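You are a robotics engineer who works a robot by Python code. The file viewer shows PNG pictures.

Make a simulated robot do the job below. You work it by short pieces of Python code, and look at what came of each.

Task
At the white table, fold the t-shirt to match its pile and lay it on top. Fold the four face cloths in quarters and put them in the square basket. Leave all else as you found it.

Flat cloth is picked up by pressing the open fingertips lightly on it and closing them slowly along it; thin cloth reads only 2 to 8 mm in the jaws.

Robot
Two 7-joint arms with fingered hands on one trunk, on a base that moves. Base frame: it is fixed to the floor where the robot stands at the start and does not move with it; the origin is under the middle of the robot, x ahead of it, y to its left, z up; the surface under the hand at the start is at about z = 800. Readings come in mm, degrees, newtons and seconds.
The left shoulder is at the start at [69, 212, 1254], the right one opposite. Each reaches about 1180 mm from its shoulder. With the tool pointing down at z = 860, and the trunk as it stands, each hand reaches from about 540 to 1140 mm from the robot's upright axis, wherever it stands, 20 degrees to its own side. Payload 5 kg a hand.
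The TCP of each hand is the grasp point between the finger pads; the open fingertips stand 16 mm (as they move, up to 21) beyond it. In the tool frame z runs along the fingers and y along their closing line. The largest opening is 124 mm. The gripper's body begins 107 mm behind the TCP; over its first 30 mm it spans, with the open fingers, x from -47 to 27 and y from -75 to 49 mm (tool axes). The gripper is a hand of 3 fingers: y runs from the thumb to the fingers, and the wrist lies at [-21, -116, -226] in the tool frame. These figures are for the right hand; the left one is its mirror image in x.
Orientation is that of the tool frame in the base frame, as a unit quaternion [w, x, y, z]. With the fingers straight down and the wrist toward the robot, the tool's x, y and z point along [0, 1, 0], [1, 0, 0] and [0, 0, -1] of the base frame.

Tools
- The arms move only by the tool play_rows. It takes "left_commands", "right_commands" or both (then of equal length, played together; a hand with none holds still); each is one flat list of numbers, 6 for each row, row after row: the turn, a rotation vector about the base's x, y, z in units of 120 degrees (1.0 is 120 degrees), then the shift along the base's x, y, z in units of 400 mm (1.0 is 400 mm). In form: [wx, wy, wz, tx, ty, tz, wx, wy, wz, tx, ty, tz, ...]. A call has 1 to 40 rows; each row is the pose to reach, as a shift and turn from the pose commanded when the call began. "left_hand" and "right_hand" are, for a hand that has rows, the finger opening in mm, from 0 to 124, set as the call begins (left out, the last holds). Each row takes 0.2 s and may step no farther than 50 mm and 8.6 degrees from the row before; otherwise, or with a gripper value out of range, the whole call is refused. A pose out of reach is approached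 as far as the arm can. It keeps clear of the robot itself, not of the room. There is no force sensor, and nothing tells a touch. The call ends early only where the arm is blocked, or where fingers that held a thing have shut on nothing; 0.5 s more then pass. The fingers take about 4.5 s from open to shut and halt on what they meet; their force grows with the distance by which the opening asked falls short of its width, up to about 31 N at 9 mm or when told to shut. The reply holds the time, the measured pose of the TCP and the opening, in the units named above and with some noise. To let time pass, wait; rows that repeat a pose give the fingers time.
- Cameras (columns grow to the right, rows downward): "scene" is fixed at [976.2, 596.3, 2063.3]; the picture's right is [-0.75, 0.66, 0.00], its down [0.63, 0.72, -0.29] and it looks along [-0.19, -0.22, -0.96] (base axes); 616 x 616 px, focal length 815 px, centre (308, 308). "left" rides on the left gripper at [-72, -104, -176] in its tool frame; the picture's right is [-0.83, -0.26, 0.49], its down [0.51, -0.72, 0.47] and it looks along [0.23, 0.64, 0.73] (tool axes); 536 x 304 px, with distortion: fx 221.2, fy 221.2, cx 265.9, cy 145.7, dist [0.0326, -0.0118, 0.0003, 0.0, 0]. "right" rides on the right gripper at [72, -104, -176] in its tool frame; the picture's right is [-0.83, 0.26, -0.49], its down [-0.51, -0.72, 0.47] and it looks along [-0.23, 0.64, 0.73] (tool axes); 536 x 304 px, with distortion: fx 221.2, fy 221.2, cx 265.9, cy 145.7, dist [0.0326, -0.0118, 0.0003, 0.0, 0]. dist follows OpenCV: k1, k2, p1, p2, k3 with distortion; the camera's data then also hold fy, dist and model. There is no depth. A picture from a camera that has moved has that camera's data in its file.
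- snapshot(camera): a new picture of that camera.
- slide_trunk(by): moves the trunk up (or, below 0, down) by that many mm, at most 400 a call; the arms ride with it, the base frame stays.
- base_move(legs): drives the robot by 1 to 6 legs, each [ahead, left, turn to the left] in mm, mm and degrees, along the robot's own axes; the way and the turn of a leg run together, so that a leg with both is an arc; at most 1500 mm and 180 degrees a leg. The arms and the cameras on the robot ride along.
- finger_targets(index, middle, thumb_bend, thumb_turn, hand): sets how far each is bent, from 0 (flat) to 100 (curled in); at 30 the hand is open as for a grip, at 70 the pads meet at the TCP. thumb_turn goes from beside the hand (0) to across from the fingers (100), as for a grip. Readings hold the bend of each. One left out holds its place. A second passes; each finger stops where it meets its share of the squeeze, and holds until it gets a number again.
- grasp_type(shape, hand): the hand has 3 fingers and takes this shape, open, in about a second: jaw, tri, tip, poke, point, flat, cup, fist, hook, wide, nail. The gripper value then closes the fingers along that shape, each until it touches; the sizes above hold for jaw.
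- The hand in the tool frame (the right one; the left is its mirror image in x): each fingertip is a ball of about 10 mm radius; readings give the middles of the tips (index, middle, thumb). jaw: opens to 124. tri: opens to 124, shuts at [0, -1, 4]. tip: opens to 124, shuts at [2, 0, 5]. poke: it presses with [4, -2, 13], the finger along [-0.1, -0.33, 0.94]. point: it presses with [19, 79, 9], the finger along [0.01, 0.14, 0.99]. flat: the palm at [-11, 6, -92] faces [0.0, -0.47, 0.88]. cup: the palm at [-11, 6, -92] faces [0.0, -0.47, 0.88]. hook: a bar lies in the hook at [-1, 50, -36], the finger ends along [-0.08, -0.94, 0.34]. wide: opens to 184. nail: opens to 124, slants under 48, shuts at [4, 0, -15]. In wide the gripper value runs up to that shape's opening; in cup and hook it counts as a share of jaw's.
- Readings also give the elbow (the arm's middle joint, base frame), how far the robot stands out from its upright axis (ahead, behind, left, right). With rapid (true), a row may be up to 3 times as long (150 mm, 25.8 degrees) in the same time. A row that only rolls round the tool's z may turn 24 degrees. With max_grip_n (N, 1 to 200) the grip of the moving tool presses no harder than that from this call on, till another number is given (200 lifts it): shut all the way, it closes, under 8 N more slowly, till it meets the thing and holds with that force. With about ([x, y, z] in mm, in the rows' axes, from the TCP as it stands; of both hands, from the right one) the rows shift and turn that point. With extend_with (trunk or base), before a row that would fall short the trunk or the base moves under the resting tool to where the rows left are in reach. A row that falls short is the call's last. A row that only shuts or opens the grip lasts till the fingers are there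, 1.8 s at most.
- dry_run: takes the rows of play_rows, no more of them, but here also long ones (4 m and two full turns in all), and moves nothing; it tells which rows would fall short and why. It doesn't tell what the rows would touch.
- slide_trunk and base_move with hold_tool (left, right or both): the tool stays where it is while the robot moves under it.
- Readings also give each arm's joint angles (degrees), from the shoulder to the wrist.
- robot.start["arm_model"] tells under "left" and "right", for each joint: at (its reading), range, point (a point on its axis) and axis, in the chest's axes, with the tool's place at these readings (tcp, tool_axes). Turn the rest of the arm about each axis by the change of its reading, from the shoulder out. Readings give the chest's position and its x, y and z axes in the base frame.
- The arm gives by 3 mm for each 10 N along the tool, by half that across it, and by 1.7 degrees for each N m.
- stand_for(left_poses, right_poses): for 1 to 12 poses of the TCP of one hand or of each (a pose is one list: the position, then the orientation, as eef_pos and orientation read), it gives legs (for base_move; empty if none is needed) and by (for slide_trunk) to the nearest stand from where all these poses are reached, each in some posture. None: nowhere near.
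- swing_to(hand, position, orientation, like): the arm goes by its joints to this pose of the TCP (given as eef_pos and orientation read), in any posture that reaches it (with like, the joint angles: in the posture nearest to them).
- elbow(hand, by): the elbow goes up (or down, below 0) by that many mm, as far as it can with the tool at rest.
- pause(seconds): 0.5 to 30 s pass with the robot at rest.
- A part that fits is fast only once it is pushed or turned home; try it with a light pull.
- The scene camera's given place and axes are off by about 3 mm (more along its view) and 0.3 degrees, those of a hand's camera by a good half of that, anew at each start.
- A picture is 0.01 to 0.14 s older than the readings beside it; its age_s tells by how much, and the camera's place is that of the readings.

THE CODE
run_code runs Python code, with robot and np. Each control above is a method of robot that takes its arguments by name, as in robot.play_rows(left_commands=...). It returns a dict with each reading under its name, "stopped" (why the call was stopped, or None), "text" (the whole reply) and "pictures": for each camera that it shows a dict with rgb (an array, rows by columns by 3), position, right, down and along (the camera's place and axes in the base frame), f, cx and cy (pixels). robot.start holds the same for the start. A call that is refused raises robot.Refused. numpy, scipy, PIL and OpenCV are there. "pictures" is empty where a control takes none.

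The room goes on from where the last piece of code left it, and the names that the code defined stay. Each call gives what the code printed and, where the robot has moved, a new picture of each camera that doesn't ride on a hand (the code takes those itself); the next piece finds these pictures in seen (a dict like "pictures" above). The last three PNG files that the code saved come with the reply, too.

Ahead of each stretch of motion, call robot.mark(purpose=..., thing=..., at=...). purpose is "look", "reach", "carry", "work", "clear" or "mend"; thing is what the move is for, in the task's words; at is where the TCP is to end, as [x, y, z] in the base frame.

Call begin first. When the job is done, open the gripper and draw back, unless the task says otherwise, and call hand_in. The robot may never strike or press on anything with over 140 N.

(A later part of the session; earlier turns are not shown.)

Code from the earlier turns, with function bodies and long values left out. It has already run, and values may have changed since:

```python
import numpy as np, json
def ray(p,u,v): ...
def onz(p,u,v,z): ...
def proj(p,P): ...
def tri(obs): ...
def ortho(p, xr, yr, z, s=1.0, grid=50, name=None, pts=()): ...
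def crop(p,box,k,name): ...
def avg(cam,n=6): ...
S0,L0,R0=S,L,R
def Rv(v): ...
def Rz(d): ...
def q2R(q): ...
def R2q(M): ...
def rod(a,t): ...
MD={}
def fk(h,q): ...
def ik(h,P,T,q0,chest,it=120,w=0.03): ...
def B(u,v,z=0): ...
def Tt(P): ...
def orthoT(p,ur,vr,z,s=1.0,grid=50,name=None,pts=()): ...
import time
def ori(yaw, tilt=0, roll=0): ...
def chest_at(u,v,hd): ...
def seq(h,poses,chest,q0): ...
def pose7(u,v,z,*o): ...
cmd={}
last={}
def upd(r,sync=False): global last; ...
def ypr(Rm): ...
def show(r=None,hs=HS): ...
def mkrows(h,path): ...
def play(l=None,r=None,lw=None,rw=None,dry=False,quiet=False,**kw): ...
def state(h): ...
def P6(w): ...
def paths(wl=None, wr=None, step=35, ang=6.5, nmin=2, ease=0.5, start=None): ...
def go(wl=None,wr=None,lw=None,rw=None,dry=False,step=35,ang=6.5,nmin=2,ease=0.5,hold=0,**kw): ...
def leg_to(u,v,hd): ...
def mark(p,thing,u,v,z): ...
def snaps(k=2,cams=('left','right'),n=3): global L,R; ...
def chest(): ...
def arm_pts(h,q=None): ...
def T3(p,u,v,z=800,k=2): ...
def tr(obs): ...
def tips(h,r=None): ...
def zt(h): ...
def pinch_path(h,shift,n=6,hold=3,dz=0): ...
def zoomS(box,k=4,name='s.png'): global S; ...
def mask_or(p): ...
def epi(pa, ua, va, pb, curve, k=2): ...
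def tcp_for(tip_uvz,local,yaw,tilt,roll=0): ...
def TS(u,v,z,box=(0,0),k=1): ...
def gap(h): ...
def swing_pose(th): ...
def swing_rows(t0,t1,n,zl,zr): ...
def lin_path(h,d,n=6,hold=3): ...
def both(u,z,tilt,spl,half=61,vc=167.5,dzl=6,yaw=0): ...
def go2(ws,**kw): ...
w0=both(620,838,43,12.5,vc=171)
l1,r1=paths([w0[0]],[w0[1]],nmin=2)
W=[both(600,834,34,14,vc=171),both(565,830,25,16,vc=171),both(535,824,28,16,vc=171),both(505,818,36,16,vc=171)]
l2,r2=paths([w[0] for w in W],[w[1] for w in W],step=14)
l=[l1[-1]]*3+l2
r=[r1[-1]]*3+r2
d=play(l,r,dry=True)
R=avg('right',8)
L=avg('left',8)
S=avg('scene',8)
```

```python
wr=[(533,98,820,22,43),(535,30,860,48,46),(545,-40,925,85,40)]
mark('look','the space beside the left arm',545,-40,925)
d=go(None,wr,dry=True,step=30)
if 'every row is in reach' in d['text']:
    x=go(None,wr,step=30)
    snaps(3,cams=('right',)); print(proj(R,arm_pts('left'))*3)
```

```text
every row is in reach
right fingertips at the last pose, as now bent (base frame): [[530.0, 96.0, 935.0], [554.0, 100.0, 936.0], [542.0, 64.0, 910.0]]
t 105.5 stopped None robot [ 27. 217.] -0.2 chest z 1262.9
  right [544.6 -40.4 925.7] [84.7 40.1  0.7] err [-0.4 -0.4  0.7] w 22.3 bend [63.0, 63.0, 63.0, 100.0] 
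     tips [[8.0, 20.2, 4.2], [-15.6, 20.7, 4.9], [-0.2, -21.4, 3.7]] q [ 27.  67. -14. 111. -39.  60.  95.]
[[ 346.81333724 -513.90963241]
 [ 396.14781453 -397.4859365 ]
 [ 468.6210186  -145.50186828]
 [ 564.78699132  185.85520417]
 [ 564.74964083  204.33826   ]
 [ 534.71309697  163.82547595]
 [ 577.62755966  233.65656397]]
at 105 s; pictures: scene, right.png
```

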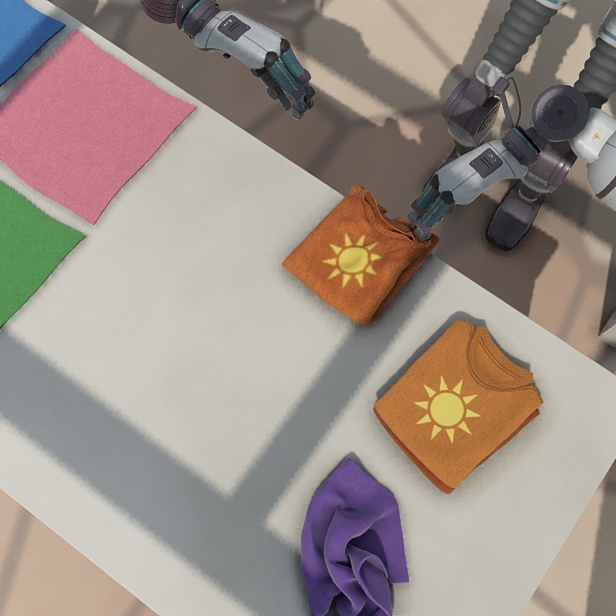

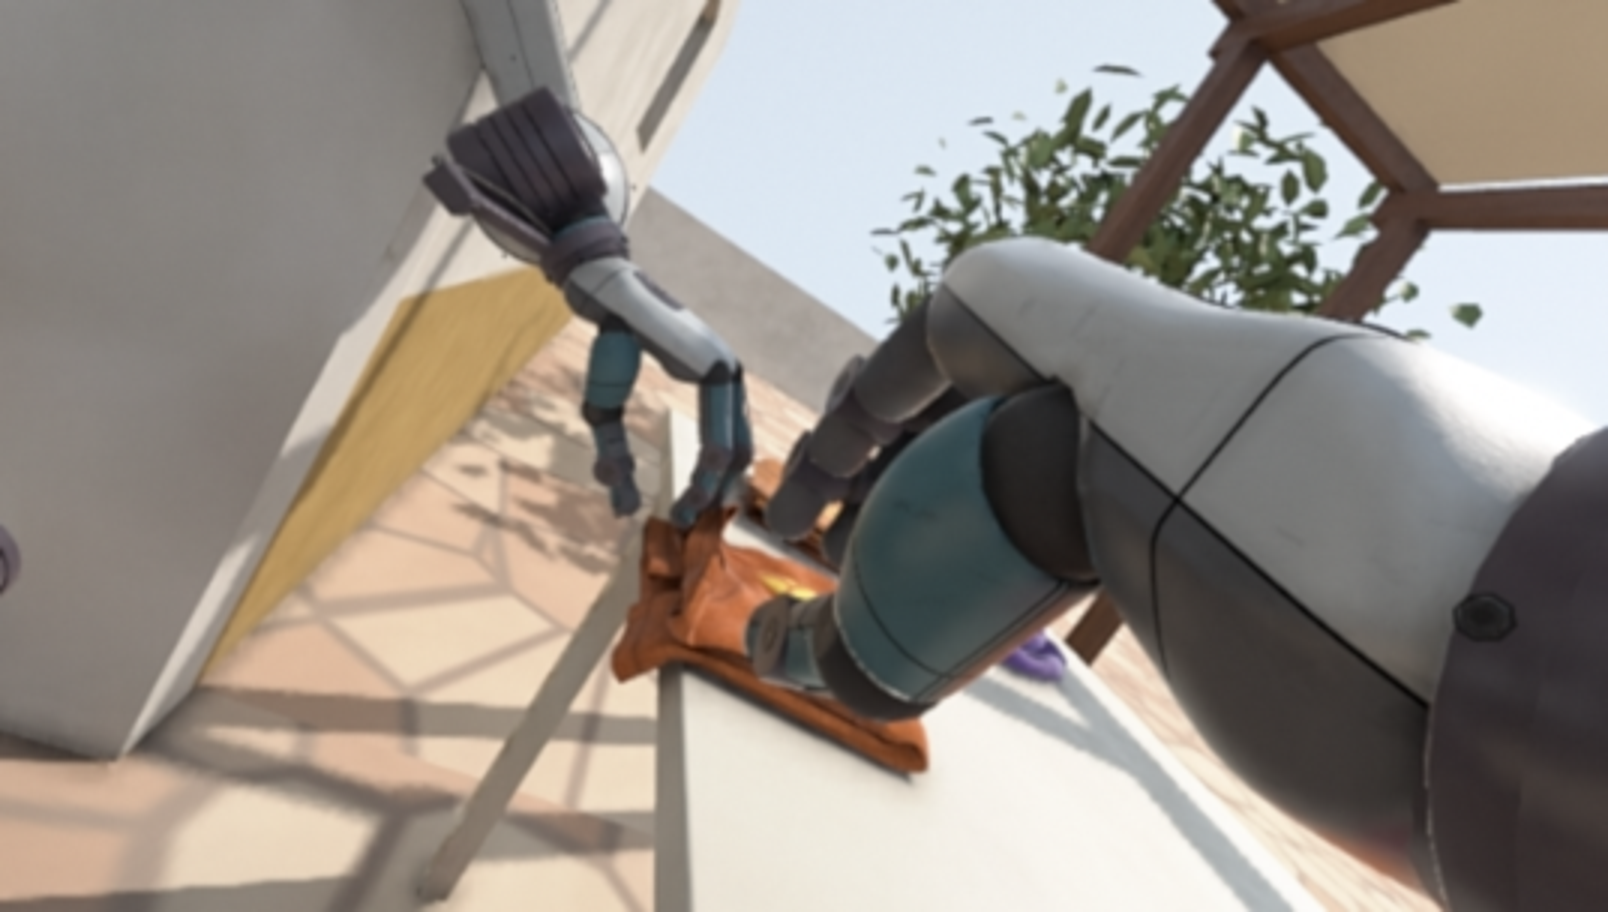

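```python
R=avg('right',8); Rlook=R
for u,v in [(0,735),(60,748),(120,761),(195,688),(240,640),(400,480),(575,315),(430,895)]:
    print((u,v),T3(R,u,v,0,3))
orthoT(R,(-600,900),(300,2200),0,s=0.6,grid=100,name='a.png')
print(Tt(R['position']))
for q in [(134,585,955),(321,750,973)]: print(proj(R,B(*q))*3)
```

```text
(0, 735) [ 67.  670.6   0. ]
(60, 748) [129.3 676.6   0. ]
(120, 761) [194.9 682.5   0. ]
(195, 688) [194.8 836.7   0. ]
(240, 640) [189.3 964.2   0. ]
(400, 480) [ 174.6 1745.9    0. ]
(575, 315) [ 162.8 5739.3    0. ]
(430, 895) [639.7 611.1   0. ]
[ 454.8871182  -226.83242647  994.5       ]
[355.22664982  77.56458014]
[565.16587927 186.37675294]
at 105 s; pictures: a.png
```

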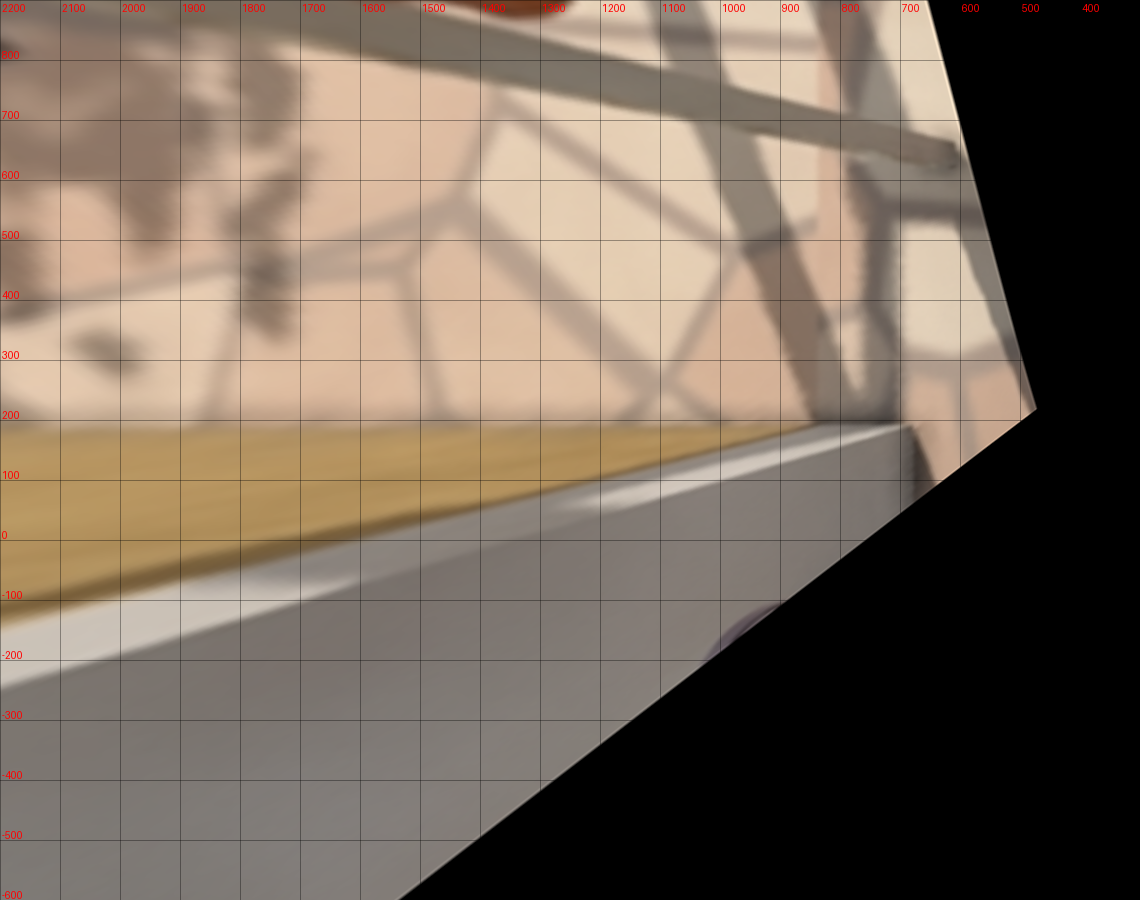

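```python
def wall_clear(pts):
    P=np.array([Tt(p) for p in pts]); out=[]
    for a,b,rad in ((P[1],P[3],62),(P[3],P[3],97),(P[3],P[5],68)):
        X=np.linspace(a,b,25); du=np.maximum(X[:,0]-195,0); dv=np.maximum(680-X[:,1],0)
        ins=np.minimum(195-X[:,0],X[:,1]-680)
        out.append(np.min(np.where((du==0)&(dv==0),-ins,np.hypot(du,dv)))-rad)
    return min(out)
def sim(h,path,q0,ch,w=0.0):
    q=np.array(q0,float); res=[]
    for P,Rm in path:
        q,ep,er,pts=ik(h,P,Rm,q,ch,it=6 if w==0 else 13,w=w)
        res.append((q.copy(),ep+er,wall_clear(pts),Tt(pts[3])))
    return res
# test of the least-motion model on a past move
ch=chest_at(43,207,-0.2)
W=[both(715,932,30,13.5),both(662,890,38,12.5),both(626,840,45,12)]
l,r=paths([w[0] for w in W],[w[1] for w in W],start={'left':(762,229,952,-14.2,24,0),'right':(762,108,946,14.6,24,0)})
print(sim('left',l,[84,43,-73,124,12,-70,68],ch)[-1][0].round(),'real 60 46 -83 131 -43 -71 88')
print(sim('right',r,[97,53,-88,125,14,-60,77],ch)[-1][0].round(),'real 71 56 -96 132 -44 -70 100')
print('now',wall_clear(arm_pts('left')))
S=avg('scene',4); crop(S,(320,175,460,275),8,'c.png'); crop(Rlook,(180,150,330,270),8,'a.png')
```

```text
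[ 60.  45. -83. 131. -43. -72.  88.] real 60 46 -83 131 -43 -71 88
[ 70.  57. -95. 132. -45. -69. 101.] real 71 56 -96 132 -44 -70 100
now 1.1924179298580597
at 105 s; pictures: c.png, a.png
```

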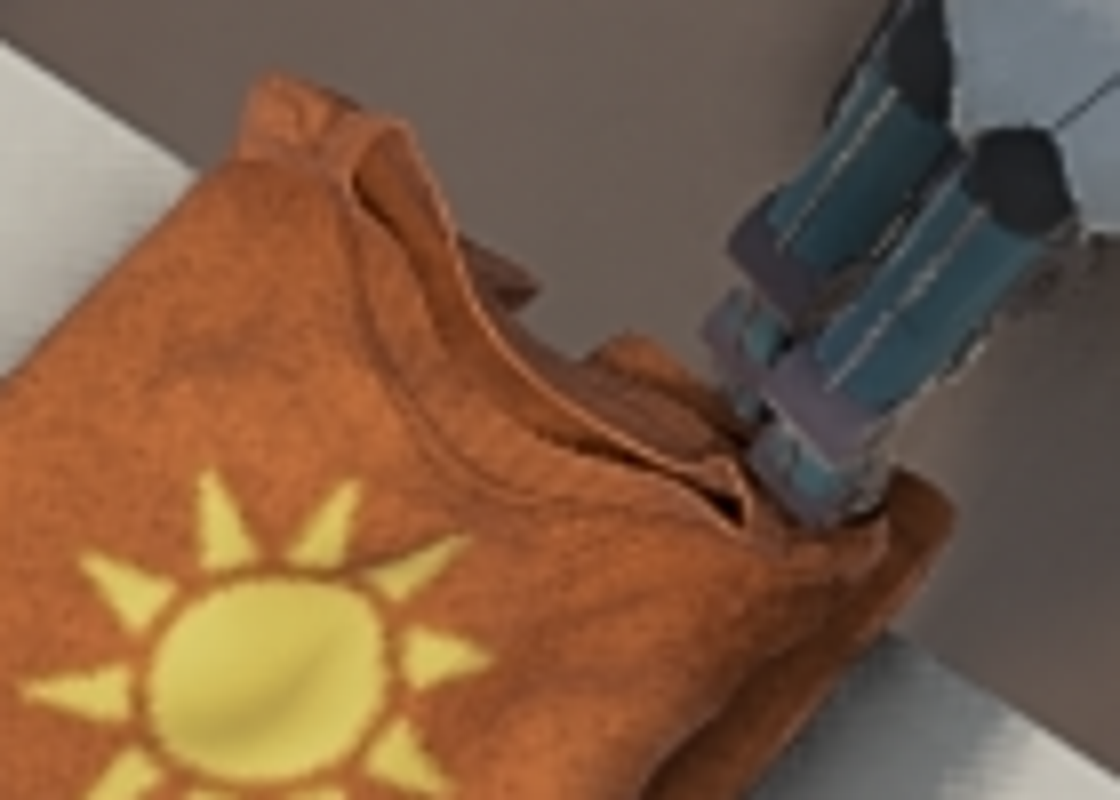

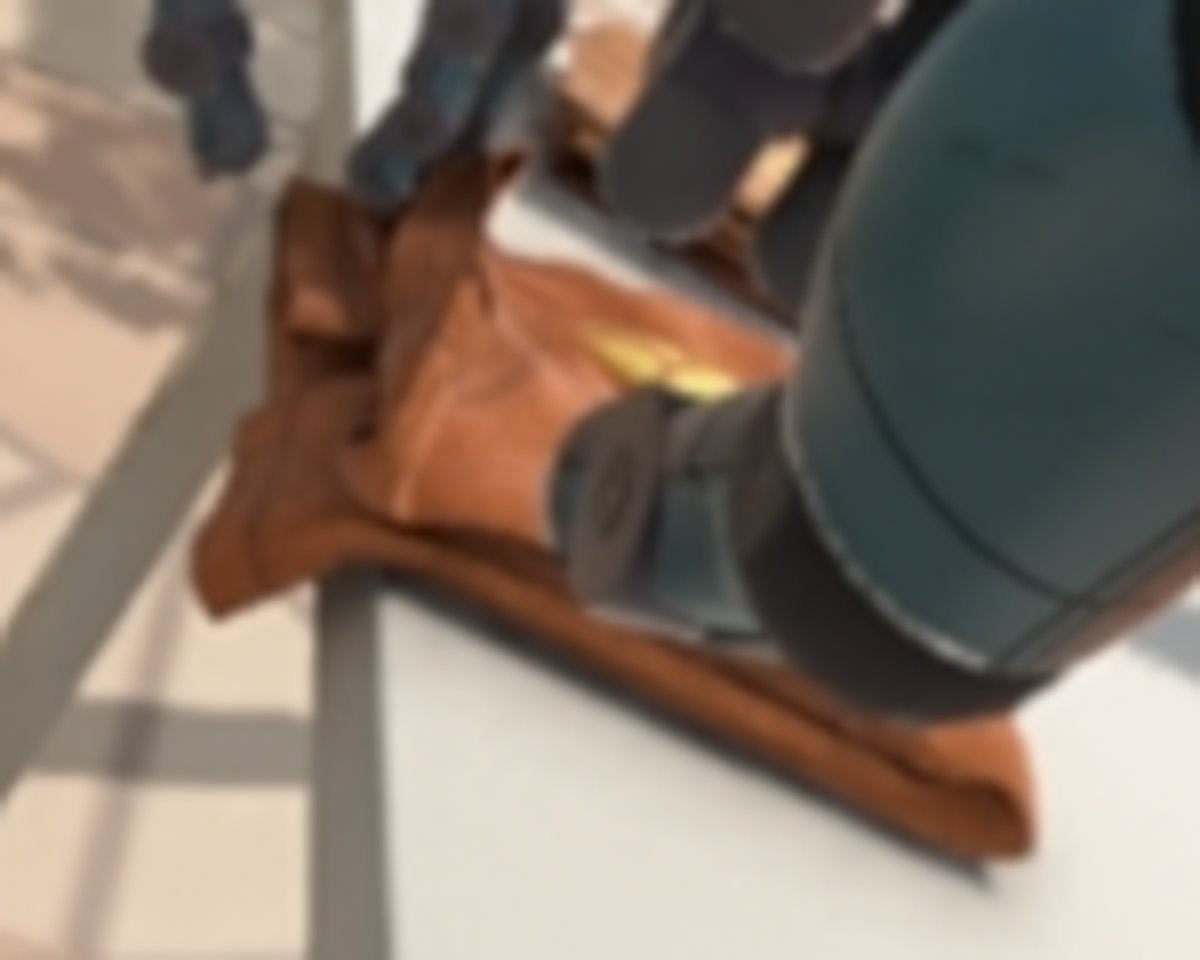

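```python
X,e=tri([(Rlook,206.4,226.8),(S,353.9,183.5)]); print('hem right corner',Tt(X).round(),e)
print('table edge',T3(Rlook,180*8+385,150*8+700,798,8),T3(Rlook,180*8+312,150*8+700,770,8))
def simbase(h,pose,q0,b0,b1,n=12):
    q=np.array(q0,float); cl=[]
    for i in range(1,n+1):
        b=np.array(b0)+(np.array(b1)-np.array(b0))*i/n
        q,ep,er,pts=ik(h,pose[0],pose[1],q,chest_at(*b),it=6,w=0); cl.append(wall_clear(pts))
    return q,min(cl)
def simway(h,start,ws,q0,b):
    pp=paths(ws if h=='left' else None,ws if h=='right' else None,start={h:start})[0 if h=='left' else 1]
    res=sim(h,pp,q0,chest_at(*b)); Q=np.array([x[0] for x in res]); E=np.array([x[3] for x in res])
    print('   ',h,'err',round(max(x[1] for x in res),1),'wall',round(min(x[2] for x in res)),'j4max',Q[:,3].max().round(),'j6',Q[:,5].min().round(),Q[:,5].max().round(),'q',Q[-1].round(),'elb',E[-1].round(),'zmin',E[:,2].min().round())
    return Q[-1]
WA=[both(500,800,45,16,vc=170),both(520,775,55,15,vc=170),both(555,790,55,15,vc=170),both(585,828,48,14,vc=170)]
WB=[both(620,930,45,14,vc=172),both(700,1040,40,14,vc=220,yaw=-2),both(800,1045,35,14,vc=380,yaw=-9),both(830,1010,35,14,vc=413,yaw=-10),both(760,920,42,14,vc=426,yaw=-10),both(698,865,48,14,vc=437,yaw=-10),both(620,865,50,14,vc=451,yaw=-10)]
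for b in [(-20,60,0),(0,0,0),(0,0,15),(40,-40,25),(0,80,-15)]:
    print(b)
    for h,i in (('left',0),('right',1)):
        q,cl=simbase(h,cmd[h],last[h+'_joint angles'],(27,217,0),b)
        s=list(state(h))
        ws=[w[i] for w in WA]
        if h=='right': ws=[(535,30,860,48,46)]+ws
        q=simway(h,s,ws,q,b)
        q=simway(h,list(WA[-1][i])+[0],[w[i] for w in WB],q,b)
```

```text
hem right corner [547.  78. 789.] [0.3, 0.3]
table edge [578.9  61.  798. ] [578.9  93.  770. ]
(-20, 60, 0)
    left err 0.0 wall -126 j4max 138.0 j6 -60.0 -54.0 q [ 54.  64. -76. 128. -53. -54. 106.] elb [ 173.  689. 1045.] zmin 1019.0
    left err 0.0 wall -167 j4max 136.0 j6 -54.0 39.0 q [ 115.   86. -133.  107.   79.   39.   -4.] elb [ 111.  750. 1228.] zmin 1054.0
    right err 1.4 wall 562 j4max 131.0 j6 2.0 47.0 q [   4.  -20.  -12.  123. -161.   23.  139.] elb [-86.  21. 827.] zmin 800.0
    right err 94.7 wall 402 j4max 129.0 j6 -10.0 54.0 q [  12.  -20.  -32.   97. -161.  -10.  136.] elb [-25.  32. 816.] zmin 805.0
(0, 0, 0)
    left err 0.0 wall -92 j4max 138.0 j6 -61.0 -47.0 q [ 53.  72. -77. 129. -59. -52. 116.] elb [ 161.  658. 1096.] zmin 1068.0
    left err 0.0 wall -98 j4max 137.0 j6 -51.0 -9.0 q [  -3.   57.   16.  103.  161.  -22. -106.] elb [ -21.  619. 1013.] zmin 1012.0
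    right err 11.0 wall 594 j4max 131.0 j6 -1.0 41.0 q [   1.  -20.  -18.  121. -161.   17.  137.] elb [-87. -35. 835.] zmin 795.0
    right err 105.1 wall 422 j4max 127.0 j6 -14.0 49.0 q [  13.  -20.  -36.   93. -161.  -14.  135.] elb [ -2. -26. 817.] zmin 806.0
(0, 0, 15)
    left err 0.0 wall -78 j4max 133.0 j6 -42.0 -35.0 q [ 52.  56. -68. 124. -50. -36.  98.] elb [ 55. 626. 993.] zmin 973.0
    left err 0.0 wall -116 j4max 130.0 j6 -40.0 34.0 q [ 103.   71. -116.   98.   66.   34.   10.] elb [  68.  699. 1197.] zmin 1002.0
    right err 0.0 wall 594 j4max 136.0 j6 -66.0 29.0 q [ 30.  32. -52. 127. -56. -63.  74.] elb [ 229. -393.  835.] zmin 833.0
    right err 0.0 wall 301 j4max 135.0 j6 -87.0 -65.0 q [ 53.  -2. -68.  95. -60. -85.  74.] elb [330. -81. 833.] zmin 833.0
(40, -40, 25)
    left err 0.0 wall -39 j4max 131.0 j6 -35.0 -18.0 q [ 49.  51. -63. 123. -46. -24.  90.] elb [ -6. 563. 961.] zmin 920.0
    left err 0.0 wall -73 j4max 129.0 j6 -34.0 33.0 q [ 100.   64. -110.   94.   52.   33.   22.] elb [  47.  656. 1176.] zmin 974.0
    right err 0.0 wall 594 j4max 141.0 j6 -55.0 18.0 q [  9.  17. -33. 130. -65. -53.  65.] elb [ 153. -356.  802.] zmin 802.0
    right err 0.0 wall 301 j4max 140.0 j6 -84.0 -54.0 q [ 39.  -7. -51.  96. -75. -77.  68.] elb [275. -65. 801.] zmin 786.0
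(0, 80, -15)
    left err 18.6 wall -43 j4max 141.0 j6 -75.0 -61.0 q [ 33.  75. -64. 134. -59. -68. 113.] elb [ 275.  698. 1101.] zmin 1056.0
    left err 22.3 wall -106 j4max 141.0 j6 -67.0 -1.0 q [ 37. 102. -74. 114. -89. -61. 169.] elb [ 245.  728. 1319.] zmin 1114.0
    right err 0.0 wall 548 j4max 129.0 j6 4.0 56.0 q [   4.  -16.  -24.  120. -161.   25.  139.] elb [-84.  35. 819.] zmin 789.0
    right err 96.0 wall 380 j4max 126.0 j6 -9.0 54.0 q [   6.  -20.  -44.   96. -161.   -9.  133.] elb [-57.  72. 830.] zmin 808.0
at 105 s; pictures: none, as the robot has not moved
```

```python
def swivel(h,q0,ch,dz):
    C,CA=ch; q=np.array(q0,float); p0,T0,pts,_=fk(h,q); zt_=(C+CA@pts[3])[2]+dz; cl=[]
    m=MD[h]; P=C+CA@p0; T=CA@T0
    for k in range(200):
        pp,TT,pts,axs=fk(h,q)
        J=np.vstack([np.cross(axs,pp-pts).T/300,axs.T]); n=np.linalg.svd(J)[2][-1]
        g=(CA@(np.cross(axs[:3],pts[3]-pts[:3]).T@n[:3]))[2]
        err=zt_-(C+CA@pts[3])[2]
        if abs(err)<2 or abs(g)<5: break
        q=q+np.degrees(n)*np.clip(err/g,-0.05,0.05)
        q,ep,er,ptsw=ik(h,P,T,q,ch,it=2,w=0); cl.append(wall_clear(ptsw))
    return q,(min(cl) if cl else 999)
def simq(h,start,ws,q0,b):
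    pp=paths(ws if h=='left' else None,ws if h=='right' else None,start={h:start},step=45,ang=8)[0 if h=='left' else 1]
    res=sim(h,pp,q0,chest_at(*b)); Q=np.array([x[0] for x in res]); E=np.array([x[3] for x in res])
    return Q[-1],dict(err=round(float(max(x[1] for x in res)),1),wall=round(min(x[2] for x in res)),j4=int(Q[:,3].max()),j6=(int(Q[:,5].min()),int(Q[:,5].max())),j2=int(Q[:,1].min()),elb=E[-1].round().tolist())
for b in [(0,0,0),(-20,-60,0),(0,40,0),(30,-40,12),(0,0,-10)]:
  for dz in (-120,-170):
    q,cl0=swivel('left',last['left_joint angles'],chest(),0)
    q,cl1=simbase('left',cmd['left'],q,(27,217,0),b)
    z0=(chest_at(*b)[0]+chest_at(*b)[1]@fk('left',q)[2][3])[2]
    q,cl2=swivel('left',q,chest_at(*b),(973+dz)-z0)
    q,a=simq('left',list(state('left')),[w[0] for w in WA],q,b)
    q,c=simq('left',list(WA[-1][0])+[0],[w[0] for w in WB],q,b)
    print(b,dz,round(cl1),round(cl2),a,'\n      ',c)
```

```text
(0, 0, 0) -120 -104 -89 {'err': 0.0, 'wall': 136, 'j4': 137, 'j6': (-41, 5), 'j2': 23, 'elb': [-76.0, 406.0, 840.0]} 
       {'err': 0.0, 'wall': 3, 'j4': 136, 'j6': (-54, -20), 'j2': 23, 'elb': [0.0, 484.0, 863.0]}
(0, 0, 0) -170 -104 -89 {'err': 0.0, 'wall': 135, 'j4': 137, 'j6': (-49, 8), 'j2': 10, 'elb': [-81.0, 304.0, 808.0]} 
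       {'err': 0.0, 'wall': 103, 'j4': 136, 'j6': (-70, -29), 'j2': 5, 'elb': [76.0, 373.0, 801.0]}
(-20, -60, 0) -120 -109 -41 {'err': 0.0, 'wall': 149, 'j4': 133, 'j6': (-41, 10), 'j2': 24, 'elb': [-84.0, 360.0, 842.0]} 
       {'err': 0.0, 'wall': 87, 'j4': 131, 'j6': (-56, -21), 'j2': 22, 'elb': [41.0, 406.0, 846.0]}
(-20, -60, 0) -170 -109 -41 {'err': 2.3, 'wall': 83, 'j4': 133, 'j6': (-51, 21), 'j2': 13, 'elb': [-80.0, 273.0, 808.0]} 
       {'err': 0.0, 'wall': 110, 'j4': 131, 'j6': (-67, -31), 'j2': 10, 'elb': [83.0, 356.0, 820.0]}
(0, 40, 0) -120 -104 -113 {'err': 0.0, 'wall': 88, 'j4': 139, 'j6': (-43, 3), 'j2': 20, 'elb': [-66.0, 440.0, 834.0]} 
       {'err': 0.0, 'wall': -58, 'j4': 137, 'j6': (-53, -22), 'j2': 24, 'elb': [-21.0, 553.0, 890.0]}
(0, 40, 0) -170 -104 -113 {'err': 0.0, 'wall': 154, 'j4': 139, 'j6': (-48, 3), 'j2': 12, 'elb': [-79.0, 361.0, 811.0]} 
       {'err': 0.0, 'wall': 78, 'j4': 137, 'j6': (-66, -26), 'j2': 9, 'elb': [36.0, 431.0, 809.0]}
(30, -40, 12) -120 -117 -58 {'err': 0.0, 'wall': 161, 'j4': 135, 'j6': (-41, 6), 'j2': 29, 'elb': [-80.0, 390.0, 842.0]} 
       {'err': 0.0, 'wall': 53, 'j4': 133, 'j6': (-54, -20), 'j2': 27, 'elb': [12.0, 455.0, 860.0]}
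(30, -40, 12) -170 -117 -58 {'err': 0.0, 'wall': 112, 'j4': 135, 'j6': (-50, 13), 'j2': 12, 'elb': [-77.0, 265.0, 800.0]} 
       {'err': 0.0, 'wall': 110, 'j4': 133, 'j6': (-70, -33), 'j2': 7, 'elb': [86.0, 357.0, 807.0]}
(0, 0, -10) -120 -67 -83 {'err': 0.0, 'wall': 152, 'j4': 140, 'j6': (-40, 10), 'j2': 16, 'elb': [-83.0, 379.0, 852.0]} 
       {'err': 0.0, 'wall': 40, 'j4': 140, 'j6': (-58, -19), 'j2': 15, 'elb': [33.0, 423.0, 836.0]}
(0, 0, -10) -170 -67 -83 {'err': 0.0, 'wall': 9, 'j4': 140, 'j6': (-51, 25), 'j2': 1, 'elb': [3.0, 574.0, 973.0]} 
       {'err': 16.6, 'wall': -91, 'j4': 140, 'j6': (-27, 40), 'j2': 44, 'elb': [-22.0, 577.0, 989.0]}
at 105 s; pictures: none, as the robot has not moved
```

```python
b0=(27,217,-0.2)
lift=[(552,215,850,-14,27),(560,185,875,-10,28)]
q,a=simq('left',list(state('left')),lift,last['left_joint angles'],b0); print(a)
pp=paths(lift,None,step=8)[0]; print([round(x[2]) for x in sim('left',pp,last['left_joint angles'],chest())])
for b in [(0,10,0),(10,-20,5)]:
    Rb=Rz(b[2]-b0[2])
    def ride(s):
        p=np.array([b[0],b[1],0])+Rb@(np.array(s[:3])-np.array([b0[0],b0[1],0])); return list(p)+[s[3]+b[2]-b0[2],s[4],0]
    sl=ride(lift[-1]); sr=ride(list(state('right')))
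    z0=(chest_at(*b)[0]+chest_at(*b)[1]@fk('left',q)[2][3])[2]
    for ze in (880,850,820):
        q2,cl=swivel('left',q,chest_at(*b),ze-z0)
        q2,a=simq('left',sl,[w[0] for w in WA],q2,b); q2,c=simq('left',list(WA[-1][0])+[0],[w[0] for w in WB],q2,b)
        print(b,round(z0),ze,round(cl),a,'\n     ',c)
    q3,a=simq('right',sr,[(520,-170,870,48,46),(510,-60,830,20,46)]+[w[1] for w in WA],last['right_joint angles'],b)
    q4,c=simq('right',list(WA[-1][1])+[0],[w[1] for w in WB],q3,b); print('R',q3.round(),a,'\n     ',c)
```

```text
{'err': 0.0, 'wall': 25, 'j4': 138, 'j6': (-90, -83), 'j2': 35, 'elb': [363.0, 678.0, 938.0]}
[4, 8, 14, 21, 28, 36, 43, 49, 54]
(0, 10, 0) 938 880 142 {'err': 23.4, 'wall': -86, 'j4': 141, 'j6': (-82, -41), 'j2': 38, 'elb': [94.0, 647.0, 1028.0]} 
      {'err': 0.0, 'wall': -105, 'j4': 137, 'j6': (-43, -9), 'j2': 53, 'elb': [-24.0, 615.0, 993.0]}
(0, 10, 0) 938 850 142 {'err': 23.4, 'wall': -70, 'j4': 141, 'j6': (-80, -31), 'j2': 35, 'elb': [43.0, 618.0, 981.0]} 
      {'err': 0.0, 'wall': -104, 'j4': 137, 'j6': (-41, -9), 'j2': 52, 'elb': [-25.0, 609.0, 984.0]}
(0, 10, 0) 938 820 142 {'err': 23.4, 'wall': -32, 'j4': 141, 'j6': (-76, 11), 'j2': 13, 'elb': [14.0, 592.0, 951.0]} 
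      {'err': 0.0, 'wall': -104, 'j4': 137, 'j6': (-41, -10), 'j2': 51, 'elb': [-26.0, 606.0, 980.0]}
R [ 27.  18. -50. 122. -52. -47.  60.] {'err': 0.0, 'wall': 594, 'j4': 136, 'j6': (-49, 56), 'j2': 18, 'elb': [103.0, -322.0, 791.0]} 
      {'err': 0.0, 'wall': 301, 'j4': 128, 'j6': (-78, -49), 'j2': -18, 'elb': [243.0, -63.0, 827.0]}
(10, -20, 5) 938 880 137 {'err': 19.2, 'wall': -62, 'j4': 141, 'j6': (-81, -36), 'j2': 38, 'elb': [62.0, 621.0, 1025.0]} 
      {'err': 0.0, 'wall': -82, 'j4': 135, 'j6': (-38, -12), 'j2': 59, 'elb': [-20.0, 607.0, 1014.0]}
(10, -20, 5) 938 850 137 {'err': 19.2, 'wall': -47, 'j4': 141, 'j6': (-78, -24), 'j2': 35, 'elb': [17.0, 590.0, 979.0]} 
      {'err': 0.0, 'wall': -80, 'j4': 135, 'j6': (-37, -13), 'j2': 58, 'elb': [-21.0, 603.0, 1007.0]}
(10, -20, 5) 938 820 137 {'err': 19.2, 'wall': -12, 'j4': 141, 'j6': (-75, 12), 'j2': 17, 'elb': [2.0, 575.0, 961.0]} 
      {'err': 0.0, 'wall': -80, 'j4': 135, 'j6': (-37, -13), 'j2': 56, 'elb': [-22.0, 600.0, 1004.0]}
R [ 20.  13. -44. 122. -55. -44.  56.] {'err': 0.0, 'wall': 594, 'j4': 138, 'j6': (-46, 56), 'j2': 12, 'elb': [85.0, -306.0, 782.0]} 
      {'err': 0.0, 'wall': 301, 'j4': 129, 'j6': (-76, -46), 'j2': -20, 'elb': [234.0, -60.0, 823.0]}
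at 105 s; pictures: none, as the robot has not moved
```

```python
qL,a=simq('left',list(state('left')),lift,last['left_joint angles'],b0)
for b in [(-70,0,0),(-70,-50,0),(-100,-30,0),(-60,-60,8)]:
    Rb=Rz(b[2]-b0[2])
    def ride(s):
        p=np.array([b[0],b[1],0])+Rb@(np.array(s[:3])-np.array([b0[0],b0[1],0])); return list(p)+[s[3]+b[2]-b0[2],s[4],0]
    sl=ride(lift[-1]); sr=ride(list(state('right')))
    for ze in (938,860,820):
        q2,cl=swivel('left',qL,chest_at(*b),ze-938)
        q2,a=simq('left',sl,[(490,100,815,-12,42)]+[w[0] for w in WA],q2,b); q3,c=simq('left',list(WA[-1][0])+[0],[w[0] for w in WB],q2,b)
        print(b,ze,round(cl),a,'\n     ',c)
    q3,a=simq('right',sr,[(480,-190,870,48,46),(490,-60,830,20,46)]+[w[1] for w in WA],last['right_joint angles'],b)
    q4,c=simq('right',list(WA[-1][1])+[0],[w[1] for w in WB],q3,b); print('R',q3.round(),a,'\n     ',c)
```

```text
(-70, 0, 0) 938 999 {'err': 0.0, 'wall': -76, 'j4': 137, 'j6': (-87, -48), 'j2': 38, 'elb': [131.0, 645.0, 1087.0]} 
      {'err': 0.0, 'wall': -102, 'j4': 128, 'j6': (-47, 39), 'j2': 59, 'elb': [87.0, 685.0, 1222.0]}
(-70, 0, 0) 860 131 {'err': 0.0, 'wall': -67, 'j4': 137, 'j6': (-80, -38), 'j2': 33, 'elb': [72.0, 630.0, 1025.0]} 
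      {'err': 0.0, 'wall': -80, 'j4': 128, 'j6': (-39, -10), 'j2': 58, 'elb': [-22.0, 625.0, 1007.0]}
(-70, 0, 0) 820 131 {'err': 0.0, 'wall': -38, 'j4': 137, 'j6': (-75, -22), 'j2': 27, 'elb': [18.0, 595.0, 962.0]} 
      {'err': 0.0, 'wall': -77, 'j4': 128, 'j6': (-37, -13), 'j2': 56, 'elb': [-24.0, 618.0, 997.0]}
R [ 39.  19. -54. 115. -47. -50.  65.] {'err': 0.0, 'wall': 594, 'j4': 132, 'j6': (-52, 57), 'j2': 19, 'elb': [124.0, -341.0, 809.0]} 
      {'err': 0.0, 'wall': 301, 'j4': 120, 'j6': (-74, -51), 'j2': -17, 'elb': [243.0, -70.0, 863.0]}
(-70, -50, 0) 938 999 {'err': 0.0, 'wall': -40, 'j4': 138, 'j6': (-87, -44), 'j2': 38, 'elb': [107.0, 611.0, 1114.0]} 
      {'err': 0.0, 'wall': -53, 'j4': 126, 'j6': (-43, 41), 'j2': 61, 'elb': [80.0, 636.0, 1219.0]}
(-70, -50, 0) 860 180 {'err': 0.0, 'wall': -34, 'j4': 138, 'j6': (-80, -35), 'j2': 33, 'elb': [55.0, 599.0, 1058.0]} 
      {'err': 0.0, 'wall': -39, 'j4': 126, 'j6': (-35, -10), 'j2': 59, 'elb': [-18.0, 579.0, 1013.0]}
(-70, -50, 0) 820 180 {'err': 0.0, 'wall': -4, 'j4': 138, 'j6': (-76, -17), 'j2': 27, 'elb': [-3.0, 561.0, 984.0]} 
      {'err': 0.0, 'wall': -36, 'j4': 126, 'j6': (-31, -12), 'j2': 59, 'elb': [-18.0, 579.0, 1013.0]}
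R [ 46.  17. -64. 111. -48. -57.  70.] {'err': 0.0, 'wall': 594, 'j4': 132, 'j6': (-60, 56), 'j2': 17, 'elb': [177.0, -371.0, 822.0]} 
      {'err': 0.0, 'wall': 301, 'j4': 116, 'j6': (-79, -58), 'j2': -20, 'elb': [290.0, -84.0, 913.0]}
(-100, -30, 0) 938 999 {'err': 0.0, 'wall': -50, 'j4': 137, 'j6': (-87, -43), 'j2': 37, 'elb': [99.0, 618.0, 1093.0]} 
      {'err': 0.0, 'wall': -67, 'j4': 123, 'j6': (-42, 40), 'j2': 56, 'elb': [79.0, 650.0, 1218.0]}
(-100, -30, 0) 860 155 {'err': 0.0, 'wall': -40, 'j4': 137, 'j6': (-80, -33), 'j2': 33, 'elb': [42.0, 600.0, 1026.0]} 
      {'err': 0.0, 'wall': -46, 'j4': 123, 'j6': (-34, -8), 'j2': 59, 'elb': [-21.0, 597.0, 1010.0]}
(-100, -30, 0) 820 155 {'err': 0.0, 'wall': -5, 'j4': 137, 'j6': (-75, -8), 'j2': 27, 'elb': [-1.0, 569.0, 969.0]} 
      {'err': 0.0, 'wall': -44, 'j4': 123, 'j6': (-33, -11), 'j2': 58, 'elb': [-21.0, 597.0, 1010.0]}
R [ 50.  20. -65. 110. -46. -57.  74.] {'err': 0.0, 'wall': 594, 'j4': 129, 'j6': (-60, 57), 'j2': 20, 'elb': [175.0, -374.0, 841.0]} 
      {'err': 0.0, 'wall': 301, 'j4': 114, 'j6': (-75, -57), 'j2': -19, 'elb': [262.0, -79.0, 908.0]}
(-60, -60, 8) 938 999 {'err': 0.0, 'wall': -30, 'j4': 137, 'j6': (-84, -37), 'j2': 38, 'elb': [65.0, 599.0, 1075.0]} 
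      {'err': 0.0, 'wall': -48, 'j4': 123, 'j6': (-36, 38), 'j2': 51, 'elb': [64.0, 631.0, 1199.0]}
(-60, -60, 8) 860 142 {'err': 0.0, 'wall': -9, 'j4': 137, 'j6': (-78, -24), 'j2': 34, 'elb': [6.0, 568.0, 999.0]} 
      {'err': 0.0, 'wall': -47, 'j4': 123, 'j6': (-30, 41), 'j2': 48, 'elb': [77.0, 630.0, 1216.0]}
(-60, -60, 8) 820 142 {'err': 0.0, 'wall': 29, 'j4': 137, 'j6': (-73, 8), 'j2': 25, 'elb': [-10.0, 554.0, 978.0]} 
      {'err': 0.0, 'wall': -47, 'j4': 123, 'j6': (-30, 41), 'j2': 48, 'elb': [78.0, 630.0, 1217.0]}
R [ 31.  13. -45. 115. -52. -49.  60.] {'err': 0.0, 'wall': 594, 'j4': 135, 'j6': (-51, 56), 'j2': 12, 'elb': [114.0, -329.0, 785.0]} 
      {'err': 0.0, 'wall': 301, 'j4': 121, 'j6': (-74, -50), 'j2': -19, 'elb': [229.0, -65.0, 857.0]}
at 105 s; pictures: none, as the robot has not moved
```

```python
for b in [(0,-180,15),(20,-200,25),(60,-220,30),(-30,-200,12),(40,-150,25)]:
    Rb=Rz(b[2]-b0[2])
    def ride(s):
        p=np.array([b[0],b[1],0])+Rb@(np.array(s[:3])-np.array([b0[0],b0[1],0])); return list(p)+[s[3]+b[2]-b0[2],s[4],0]
    sl=ride(lift[-1]); sr=ride(list(state('right')))
    print(b,np.round(sl),np.round(sr))
    for ze in (938,840):
        q2,cl=swivel('left',qL,chest_at(*b),ze-938)
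        q2,a=simq('left',sl,[(495,120,830,-10,40)]+[w[0] for w in WA],q2,b); q3,c=simq('left',list(WA[-1][0])+[0],[w[0] for w in WB],q2,b)
        print('  L',ze,round(cl),a,'\n     ',c)
    q3,a=simq('right',sr,[(560,-220,900,65,42),(510,-60,850,25,44)]+[w[1] for w in WA],last['right_joint angles'],b)
    q4,c=simq('right',list(WA[-1][1])+[0],[w[1] for w in WB],q3,b); print('  R',q3.round(),a,'\n     ',c)
```

```text
(0, -180, 15) [523. -71. 875.   5.  28.   0.] [ 567. -292.  925.  100.   40.    0.]
  L 938 999 {'err': 0.0, 'wall': 74, 'j4': 139, 'j6': (-86, -26), 'j2': 38, 'elb': [6.0, 500.0, 1101.0]} 
      {'err': 0.0, 'wall': 47, 'j4': 120, 'j6': (-25, 46), 'j2': 50, 'elb': [64.0, 516.0, 1174.0]}
  L 840 234 {'err': 0.0, 'wall': 122, 'j4': 139, 'j6': (-78, 27), 'j2': 23, 'elb': [-55.0, 449.0, 1004.0]} 
      {'err': 0.0, 'wall': 50, 'j4': 120, 'j6': (-16, 49), 'j2': 47, 'elb': [83.0, 517.0, 1200.0]}
  R [ 40.  12. -61. 111. -59. -69.  70.] {'err': 0.0, 'wall': 594, 'j4': 140, 'j6': (-72, 56), 'j2': 12, 'elb': [270.0, -396.0, 798.0]} 
      {'err': 0.0, 'wall': 301, 'j4': 118, 'j6': (-93, -70), 'j2': -20, 'elb': [393.0, -87.0, 970.0]}
(20, -200, 25) [516.  -2. 875.  15.  28.   0.] [ 598. -212.  925.  110.   40.    0.]
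  L 938 999 {'err': 0.0, 'wall': 119, 'j4': 138, 'j6': (-83, -7), 'j2': 39, 'elb': [-63.0, 427.0, 1000.0]} 
      {'err': 0.0, 'wall': 59, 'j4': 116, 'j6': (-14, 44), 'j2': 38, 'elb': [41.0, 481.0, 1115.0]}
  L 840 228 {'err': 0.0, 'wall': 172, 'j4': 138, 'j6': (-75, 17), 'j2': 32, 'elb': [-78.0, 397.0, 961.0]} 
      {'err': 0.0, 'wall': 59, 'j4': 116, 'j6': (-12, 47), 'j2': 37, 'elb': [58.0, 488.0, 1150.0]}
  R [ 31.  11. -50. 114. -64. -68.  67.] {'err': 21.2, 'wall': 594, 'j4': 141, 'j6': (-70, 56), 'j2': 10, 'elb': [262.0, -391.0, 783.0]} 
      {'err': 0.0, 'wall': 301, 'j4': 122, 'j6': (-82, -68), 'j2': -20, 'elb': [308.0, -86.0, 884.0]}
(60, -220, 30) [537.  20. 875.  20.  28.   0.] [ 637. -182.  925.  115.   40.    0.]
  L 938 999 {'err': 0.0, 'wall': 150, 'j4': 139, 'j6': (-84, -10), 'j2': 39, 'elb': [-49.0, 428.0, 1045.0]} 
      {'err': 0.0, 'wall': 72, 'j4': 116, 'j6': (-12, 47), 'j2': 36, 'elb': [41.0, 449.0, 1085.0]}
  L 840 241 {'err': 0.0, 'wall': 203, 'j4': 139, 'j6': (-76, 19), 'j2': 32, 'elb': [-82.0, 372.0, 964.0]} 
      {'err': 0.0, 'wall': 70, 'j4': 116, 'j6': (-9, 48), 'j2': 34, 'elb': [60.0, 464.0, 1136.0]}
  R [ 27.   9. -48. 116. -69. -70.  67.] {'err': 39.9, 'wall': 594, 'j4': 141, 'j6': (-72, 55), 'j2': 8, 'elb': [281.0, -393.0, 778.0]} 
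      {'err': 0.0, 'wall': 301, 'j4': 124, 'j6': (-83, -70), 'j2': -20, 'elb': [328.0, -87.0, 877.0]}
(-30, -200, 12) [ 498. -119.  875.    2.   28.    0.] [ 531. -342.  925.   97.   40.    0.]
  L 938 999 {'err': 0.0, 'wall': 91, 'j4': 139, 'j6': (-87, -26), 'j2': 38, 'elb': [3.0, 482.0, 1112.0]} 
      {'err': 0.0, 'wall': 60, 'j4': 116, 'j6': (-25, 48), 'j2': 50, 'elb': [69.0, 490.0, 1168.0]}
  L 840 265 {'err': 0.0, 'wall': 134, 'j4': 139, 'j6': (-79, 28), 'j2': 23, 'elb': [-60.0, 432.0, 1007.0]} 
      {'err': 0.0, 'wall': 63, 'j4': 116, 'j6': (-14, 51), 'j2': 48, 'elb': [85.0, 491.0, 1189.0]}
  R [ 64.  15. -83. 105. -45. -84.  85.] {'err': 0.0, 'wall': 594, 'j4': 135, 'j6': (-87, 56), 'j2': 13, 'elb': [387.0, -413.0, 883.0]} 
      {'err': 123.7, 'wall': 370, 'j4': 111, 'j6': (-92, -71), 'j2': -20, 'elb': [373.0, -127.0, 976.0]}
(40, -150, 25) [536.  48. 875.  15.  28.   0.] [ 618. -162.  925.  110.   40.    0.]
  L 938 999 {'err': 0.0, 'wall': 70, 'j4': 139, 'j6': (-84, -18), 'j2': 38, 'elb': [-28.0, 496.0, 1030.0]} 
      {'err': 0.0, 'wall': 31, 'j4': 122, 'j6': (-20, 39), 'j2': 42, 'elb': [37.0, 540.0, 1142.0]}
  L 840 178 {'err': 0.0, 'wall': 127, 'j4': 139, 'j6': (-76, 15), 'j2': 32, 'elb': [-62.0, 451.0, 967.0]} 
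      {'err': 0.0, 'wall': 30, 'j4': 122, 'j6': (-19, 42), 'j2': 39, 'elb': [54.0, 545.0, 1172.0]}
  R [ 25.  14. -47. 120. -66. -66.  67.] {'err': 32.2, 'wall': 594, 'j4': 141, 'j6': (-68, 56), 'j2': 14, 'elb': [246.0, -387.0, 783.0]} 
      {'err': 0.0, 'wall': 301, 'j4': 129, 'j6': (-84, -66), 'j2': -15, 'elb': [308.0, -81.0, 848.0]}
at 105 s; pictures: none, as the robot has not moved
```

```python
def withyaw(W,dy): return [tuple((w[0],w[1],w[2],w[3]+dy,w[4]) for w in ww) for ww in W]
res=[]
t0=time.time()
for b in [(-40,-60,5),(-40,-100,10),(-70,-60,12),(-40,-20,15),(-20,-100,20),(-80,-120,15)]:
  Rb=Rz(b[2]-b0[2])
  def ride(s):
        p=np.array([b[0],b[1],0])+Rb@(np.array(s[:3])-np.array([b0[0],b0[1],0])); return list(p)+[s[3]+b[2]-b0[2],s[4],0]
  sl=ride(lift[-1]); sr=ride(list(state('right')))
  for dy in (16,):
    A=withyaw(WA,dy); Bw=withyaw(WB,dy)
    for ze in (938,830):
        q2,cl=swivel('left',qL,chest_at(*b),ze-938)
        q2,a=simq('left',sl,[(495,130,830,0,40)]+[w[0] for w in A],q2,b); q3,c=simq('left',list(A[-1][0])+[0],[w[0] for w in Bw],q2,b)
        print(b,dy,'L',ze,a,'\n     ',c)
    q3,a=simq('right',sr,[(520,-200,890,65,42),(500,-40,840,38,44)]+[w[1] for w in A],last['right_joint angles'],b)
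    q4,c=simq('right',list(A[-1][1])+[0],[w[1] for w in Bw],q3,b); print('  R',q3.round(),a,'\n     ',c)
print(time.time()-t0)
```

```text
(-40, -60, 5) 16 L 938 {'err': 0.0, 'wall': -19, 'j4': 138, 'j6': (-88, -62), 'j2': 37, 'elb': [112.0, 588.0, 1062.0]} 
      {'err': 0.0, 'wall': -32, 'j4': 131, 'j6': (-61, 6), 'j2': 57, 'elb': [-49.0, 560.0, 997.0]}
(-40, -60, 5) 16 L 830 {'err': 0.0, 'wall': 23, 'j4': 138, 'j6': (-78, -44), 'j2': 29, 'elb': [8.0, 533.0, 953.0]} 
      {'err': 0.0, 'wall': -19, 'j4': 131, 'j6': (-54, 6), 'j2': 54, 'elb': [-46.0, 570.0, 1013.0]}
  R [ 53.  31. -71. 117. -43. -50.  79.] {'err': 0.0, 'wall': 658, 'j4': 133, 'j6': (-53, 56), 'j2': 30, 'elb': [275.0, -461.0, 880.0]} 
      {'err': 0.0, 'wall': 369, 'j4': 123, 'j6': (-70, -50), 'j2': -5, 'elb': [361.0, -156.0, 905.0]}
(-40, -100, 10) 16 L 938 {'err': 0.0, 'wall': 14, 'j4': 138, 'j6': (-87, -54), 'j2': 38, 'elb': [66.0, 555.0, 1057.0]} 
      {'err': 0.0, 'wall': 5, 'j4': 128, 'j6': (-54, 12), 'j2': 59, 'elb': [-35.0, 560.0, 1057.0]}
(-40, -100, 10) 16 L 830 {'err': 0.0, 'wall': 67, 'j4': 138, 'j6': (-77, -34), 'j2': 29, 'elb': [-28.0, 487.0, 942.0]} 
      {'err': 0.0, 'wall': -3, 'j4': 128, 'j6': (-48, 22), 'j2': 53, 'elb': [-7.0, 586.0, 1125.0]}
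  R [ 47.  28. -62. 116. -43. -49.  73.] {'err': 0.0, 'wall': 658, 'j4': 134, 'j6': (-52, 56), 'j2': 27, 'elb': [267.0, -457.0, 850.0]} 
      {'err': 0.0, 'wall': 369, 'j4': 122, 'j6': (-70, -50), 'j2': -6, 'elb': [344.0, -154.0, 888.0]}
(-70, -60, 12) 16 L 938 {'err': 0.0, 'wall': -5, 'j4': 137, 'j6': (-86, -55), 'j2': 37, 'elb': [63.0, 569.0, 1019.0]} 
      {'err': 0.0, 'wall': -18, 'j4': 124, 'j6': (-55, 5), 'j2': 52, 'elb': [-48.0, 572.0, 1002.0]}
(-70, -60, 12) 16 L 830 {'err': 0.0, 'wall': 62, 'j4': 137, 'j6': (-76, -32), 'j2': 29, 'elb': [-28.0, 491.0, 903.0]} 
      {'err': 0.0, 'wall': 0, 'j4': 124, 'j6': (-52, 6), 'j2': 45, 'elb': [-44.0, 583.0, 1019.0]}
  R [ 41.  31. -52. 117. -41. -43.  70.] {'err': 0.0, 'wall': 658, 'j4': 132, 'j6': (-45, 56), 'j2': 28, 'elb': [217.0, -440.0, 849.0]} 
      {'err': 0.0, 'wall': 369, 'j4': 123, 'j6': (-67, -44), 'j2': -1, 'elb': [314.0, -148.0, 871.0]}
(-40, -20, 15) 16 L 938 {'err': 0.0, 'wall': -30, 'j4': 136, 'j6': (-83, -58), 'j2': 38, 'elb': [85.0, 594.0, 995.0]} 
      {'err': 0.0, 'wall': -57, 'j4': 127, 'j6': (-61, 0), 'j2': 50, 'elb': [-51.0, 595.0, 975.0]}
(-40, -20, 15) 16 L 830 {'err': 0.0, 'wall': 43, 'j4': 136, 'j6': (-72, -35), 'j2': 30, 'elb': [-16.0, 508.0, 882.0]} 
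      {'err': 0.0, 'wall': -32, 'j4': 127, 'j6': (-57, 0), 'j2': 40, 'elb': [-51.0, 596.0, 977.0]}
  R [ 28.  33. -40. 123. -41. -38.  65.] {'err': 0.0, 'wall': 658, 'j4': 136, 'j6': (-39, 57), 'j2': 24, 'elb': [183.0, -423.0, 839.0]} 
      {'err': 0.0, 'wall': 369, 'j4': 130, 'j6': (-71, -40), 'j2': 3, 'elb': [307.0, -141.0, 834.0]}
(-20, -100, 20) 16 L 938 {'err': 0.0, 'wall': 29, 'j4': 137, 'j6': (-81, -48), 'j2': 40, 'elb': [28.0, 537.0, 1014.0]} 
      {'err': 0.0, 'wall': 8, 'j4': 125, 'j6': (-50, 11), 'j2': 46, 'elb': [-38.0, 558.0, 1047.0]}
(-20, -100, 20) 16 L 830 {'err': 0.0, 'wall': 107, 'j4': 137, 'j6': (-71, -20), 'j2': 32, 'elb': [-52.0, 452.0, 903.0]} 
      {'err': 0.0, 'wall': -5, 'j4': 125, 'j6': (-48, 22), 'j2': 45, 'elb': [-6.0, 588.0, 1127.0]}
  R [ 27.  25. -41. 122. -45. -43.  62.] {'err': 0.0, 'wall': 658, 'j4': 139, 'j6': (-45, 56), 'j2': 21, 'elb': [213.0, -433.0, 812.0]} 
      {'err': 0.0, 'wall': 369, 'j4': 129, 'j6': (-73, -45), 'j2': -2, 'elb': [315.0, -143.0, 836.0]}
(-80, -120, 15) 16 L 938 {'err': 0.0, 'wall': 44, 'j4': 137, 'j6': (-86, -46), 'j2': 38, 'elb': [16.0, 519.0, 1026.0]} 
      {'err': 0.0, 'wall': 15, 'j4': 119, 'j6': (-47, 26), 'j2': 42, 'elb': [6.0, 568.0, 1151.0]}
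(-80, -120, 15) 16 L 830 {'err': 0.0, 'wall': 116, 'j4': 137, 'j6': (-76, -18), 'j2': 29, 'elb': [-56.0, 443.0, 914.0]} 
      {'err': 0.0, 'wall': 52, 'j4': 119, 'j6': (-44, -9), 'j2': 45, 'elb': [-44.0, 473.0, 947.0]}
  R [ 46.  28. -56. 113. -42. -48.  72.] {'err': 0.0, 'wall': 658, 'j4': 132, 'j6': (-51, 56), 'j2': 26, 'elb': [255.0, -454.0, 851.0]} 
      {'err': 0.0, 'wall': 369, 'j4': 119, 'j6': (-67, -49), 'j2': -4, 'elb': [323.0, -152.0, 895.0]}
3.143676996231079
at 105 s; pictures: none, as the robot has not moved
```

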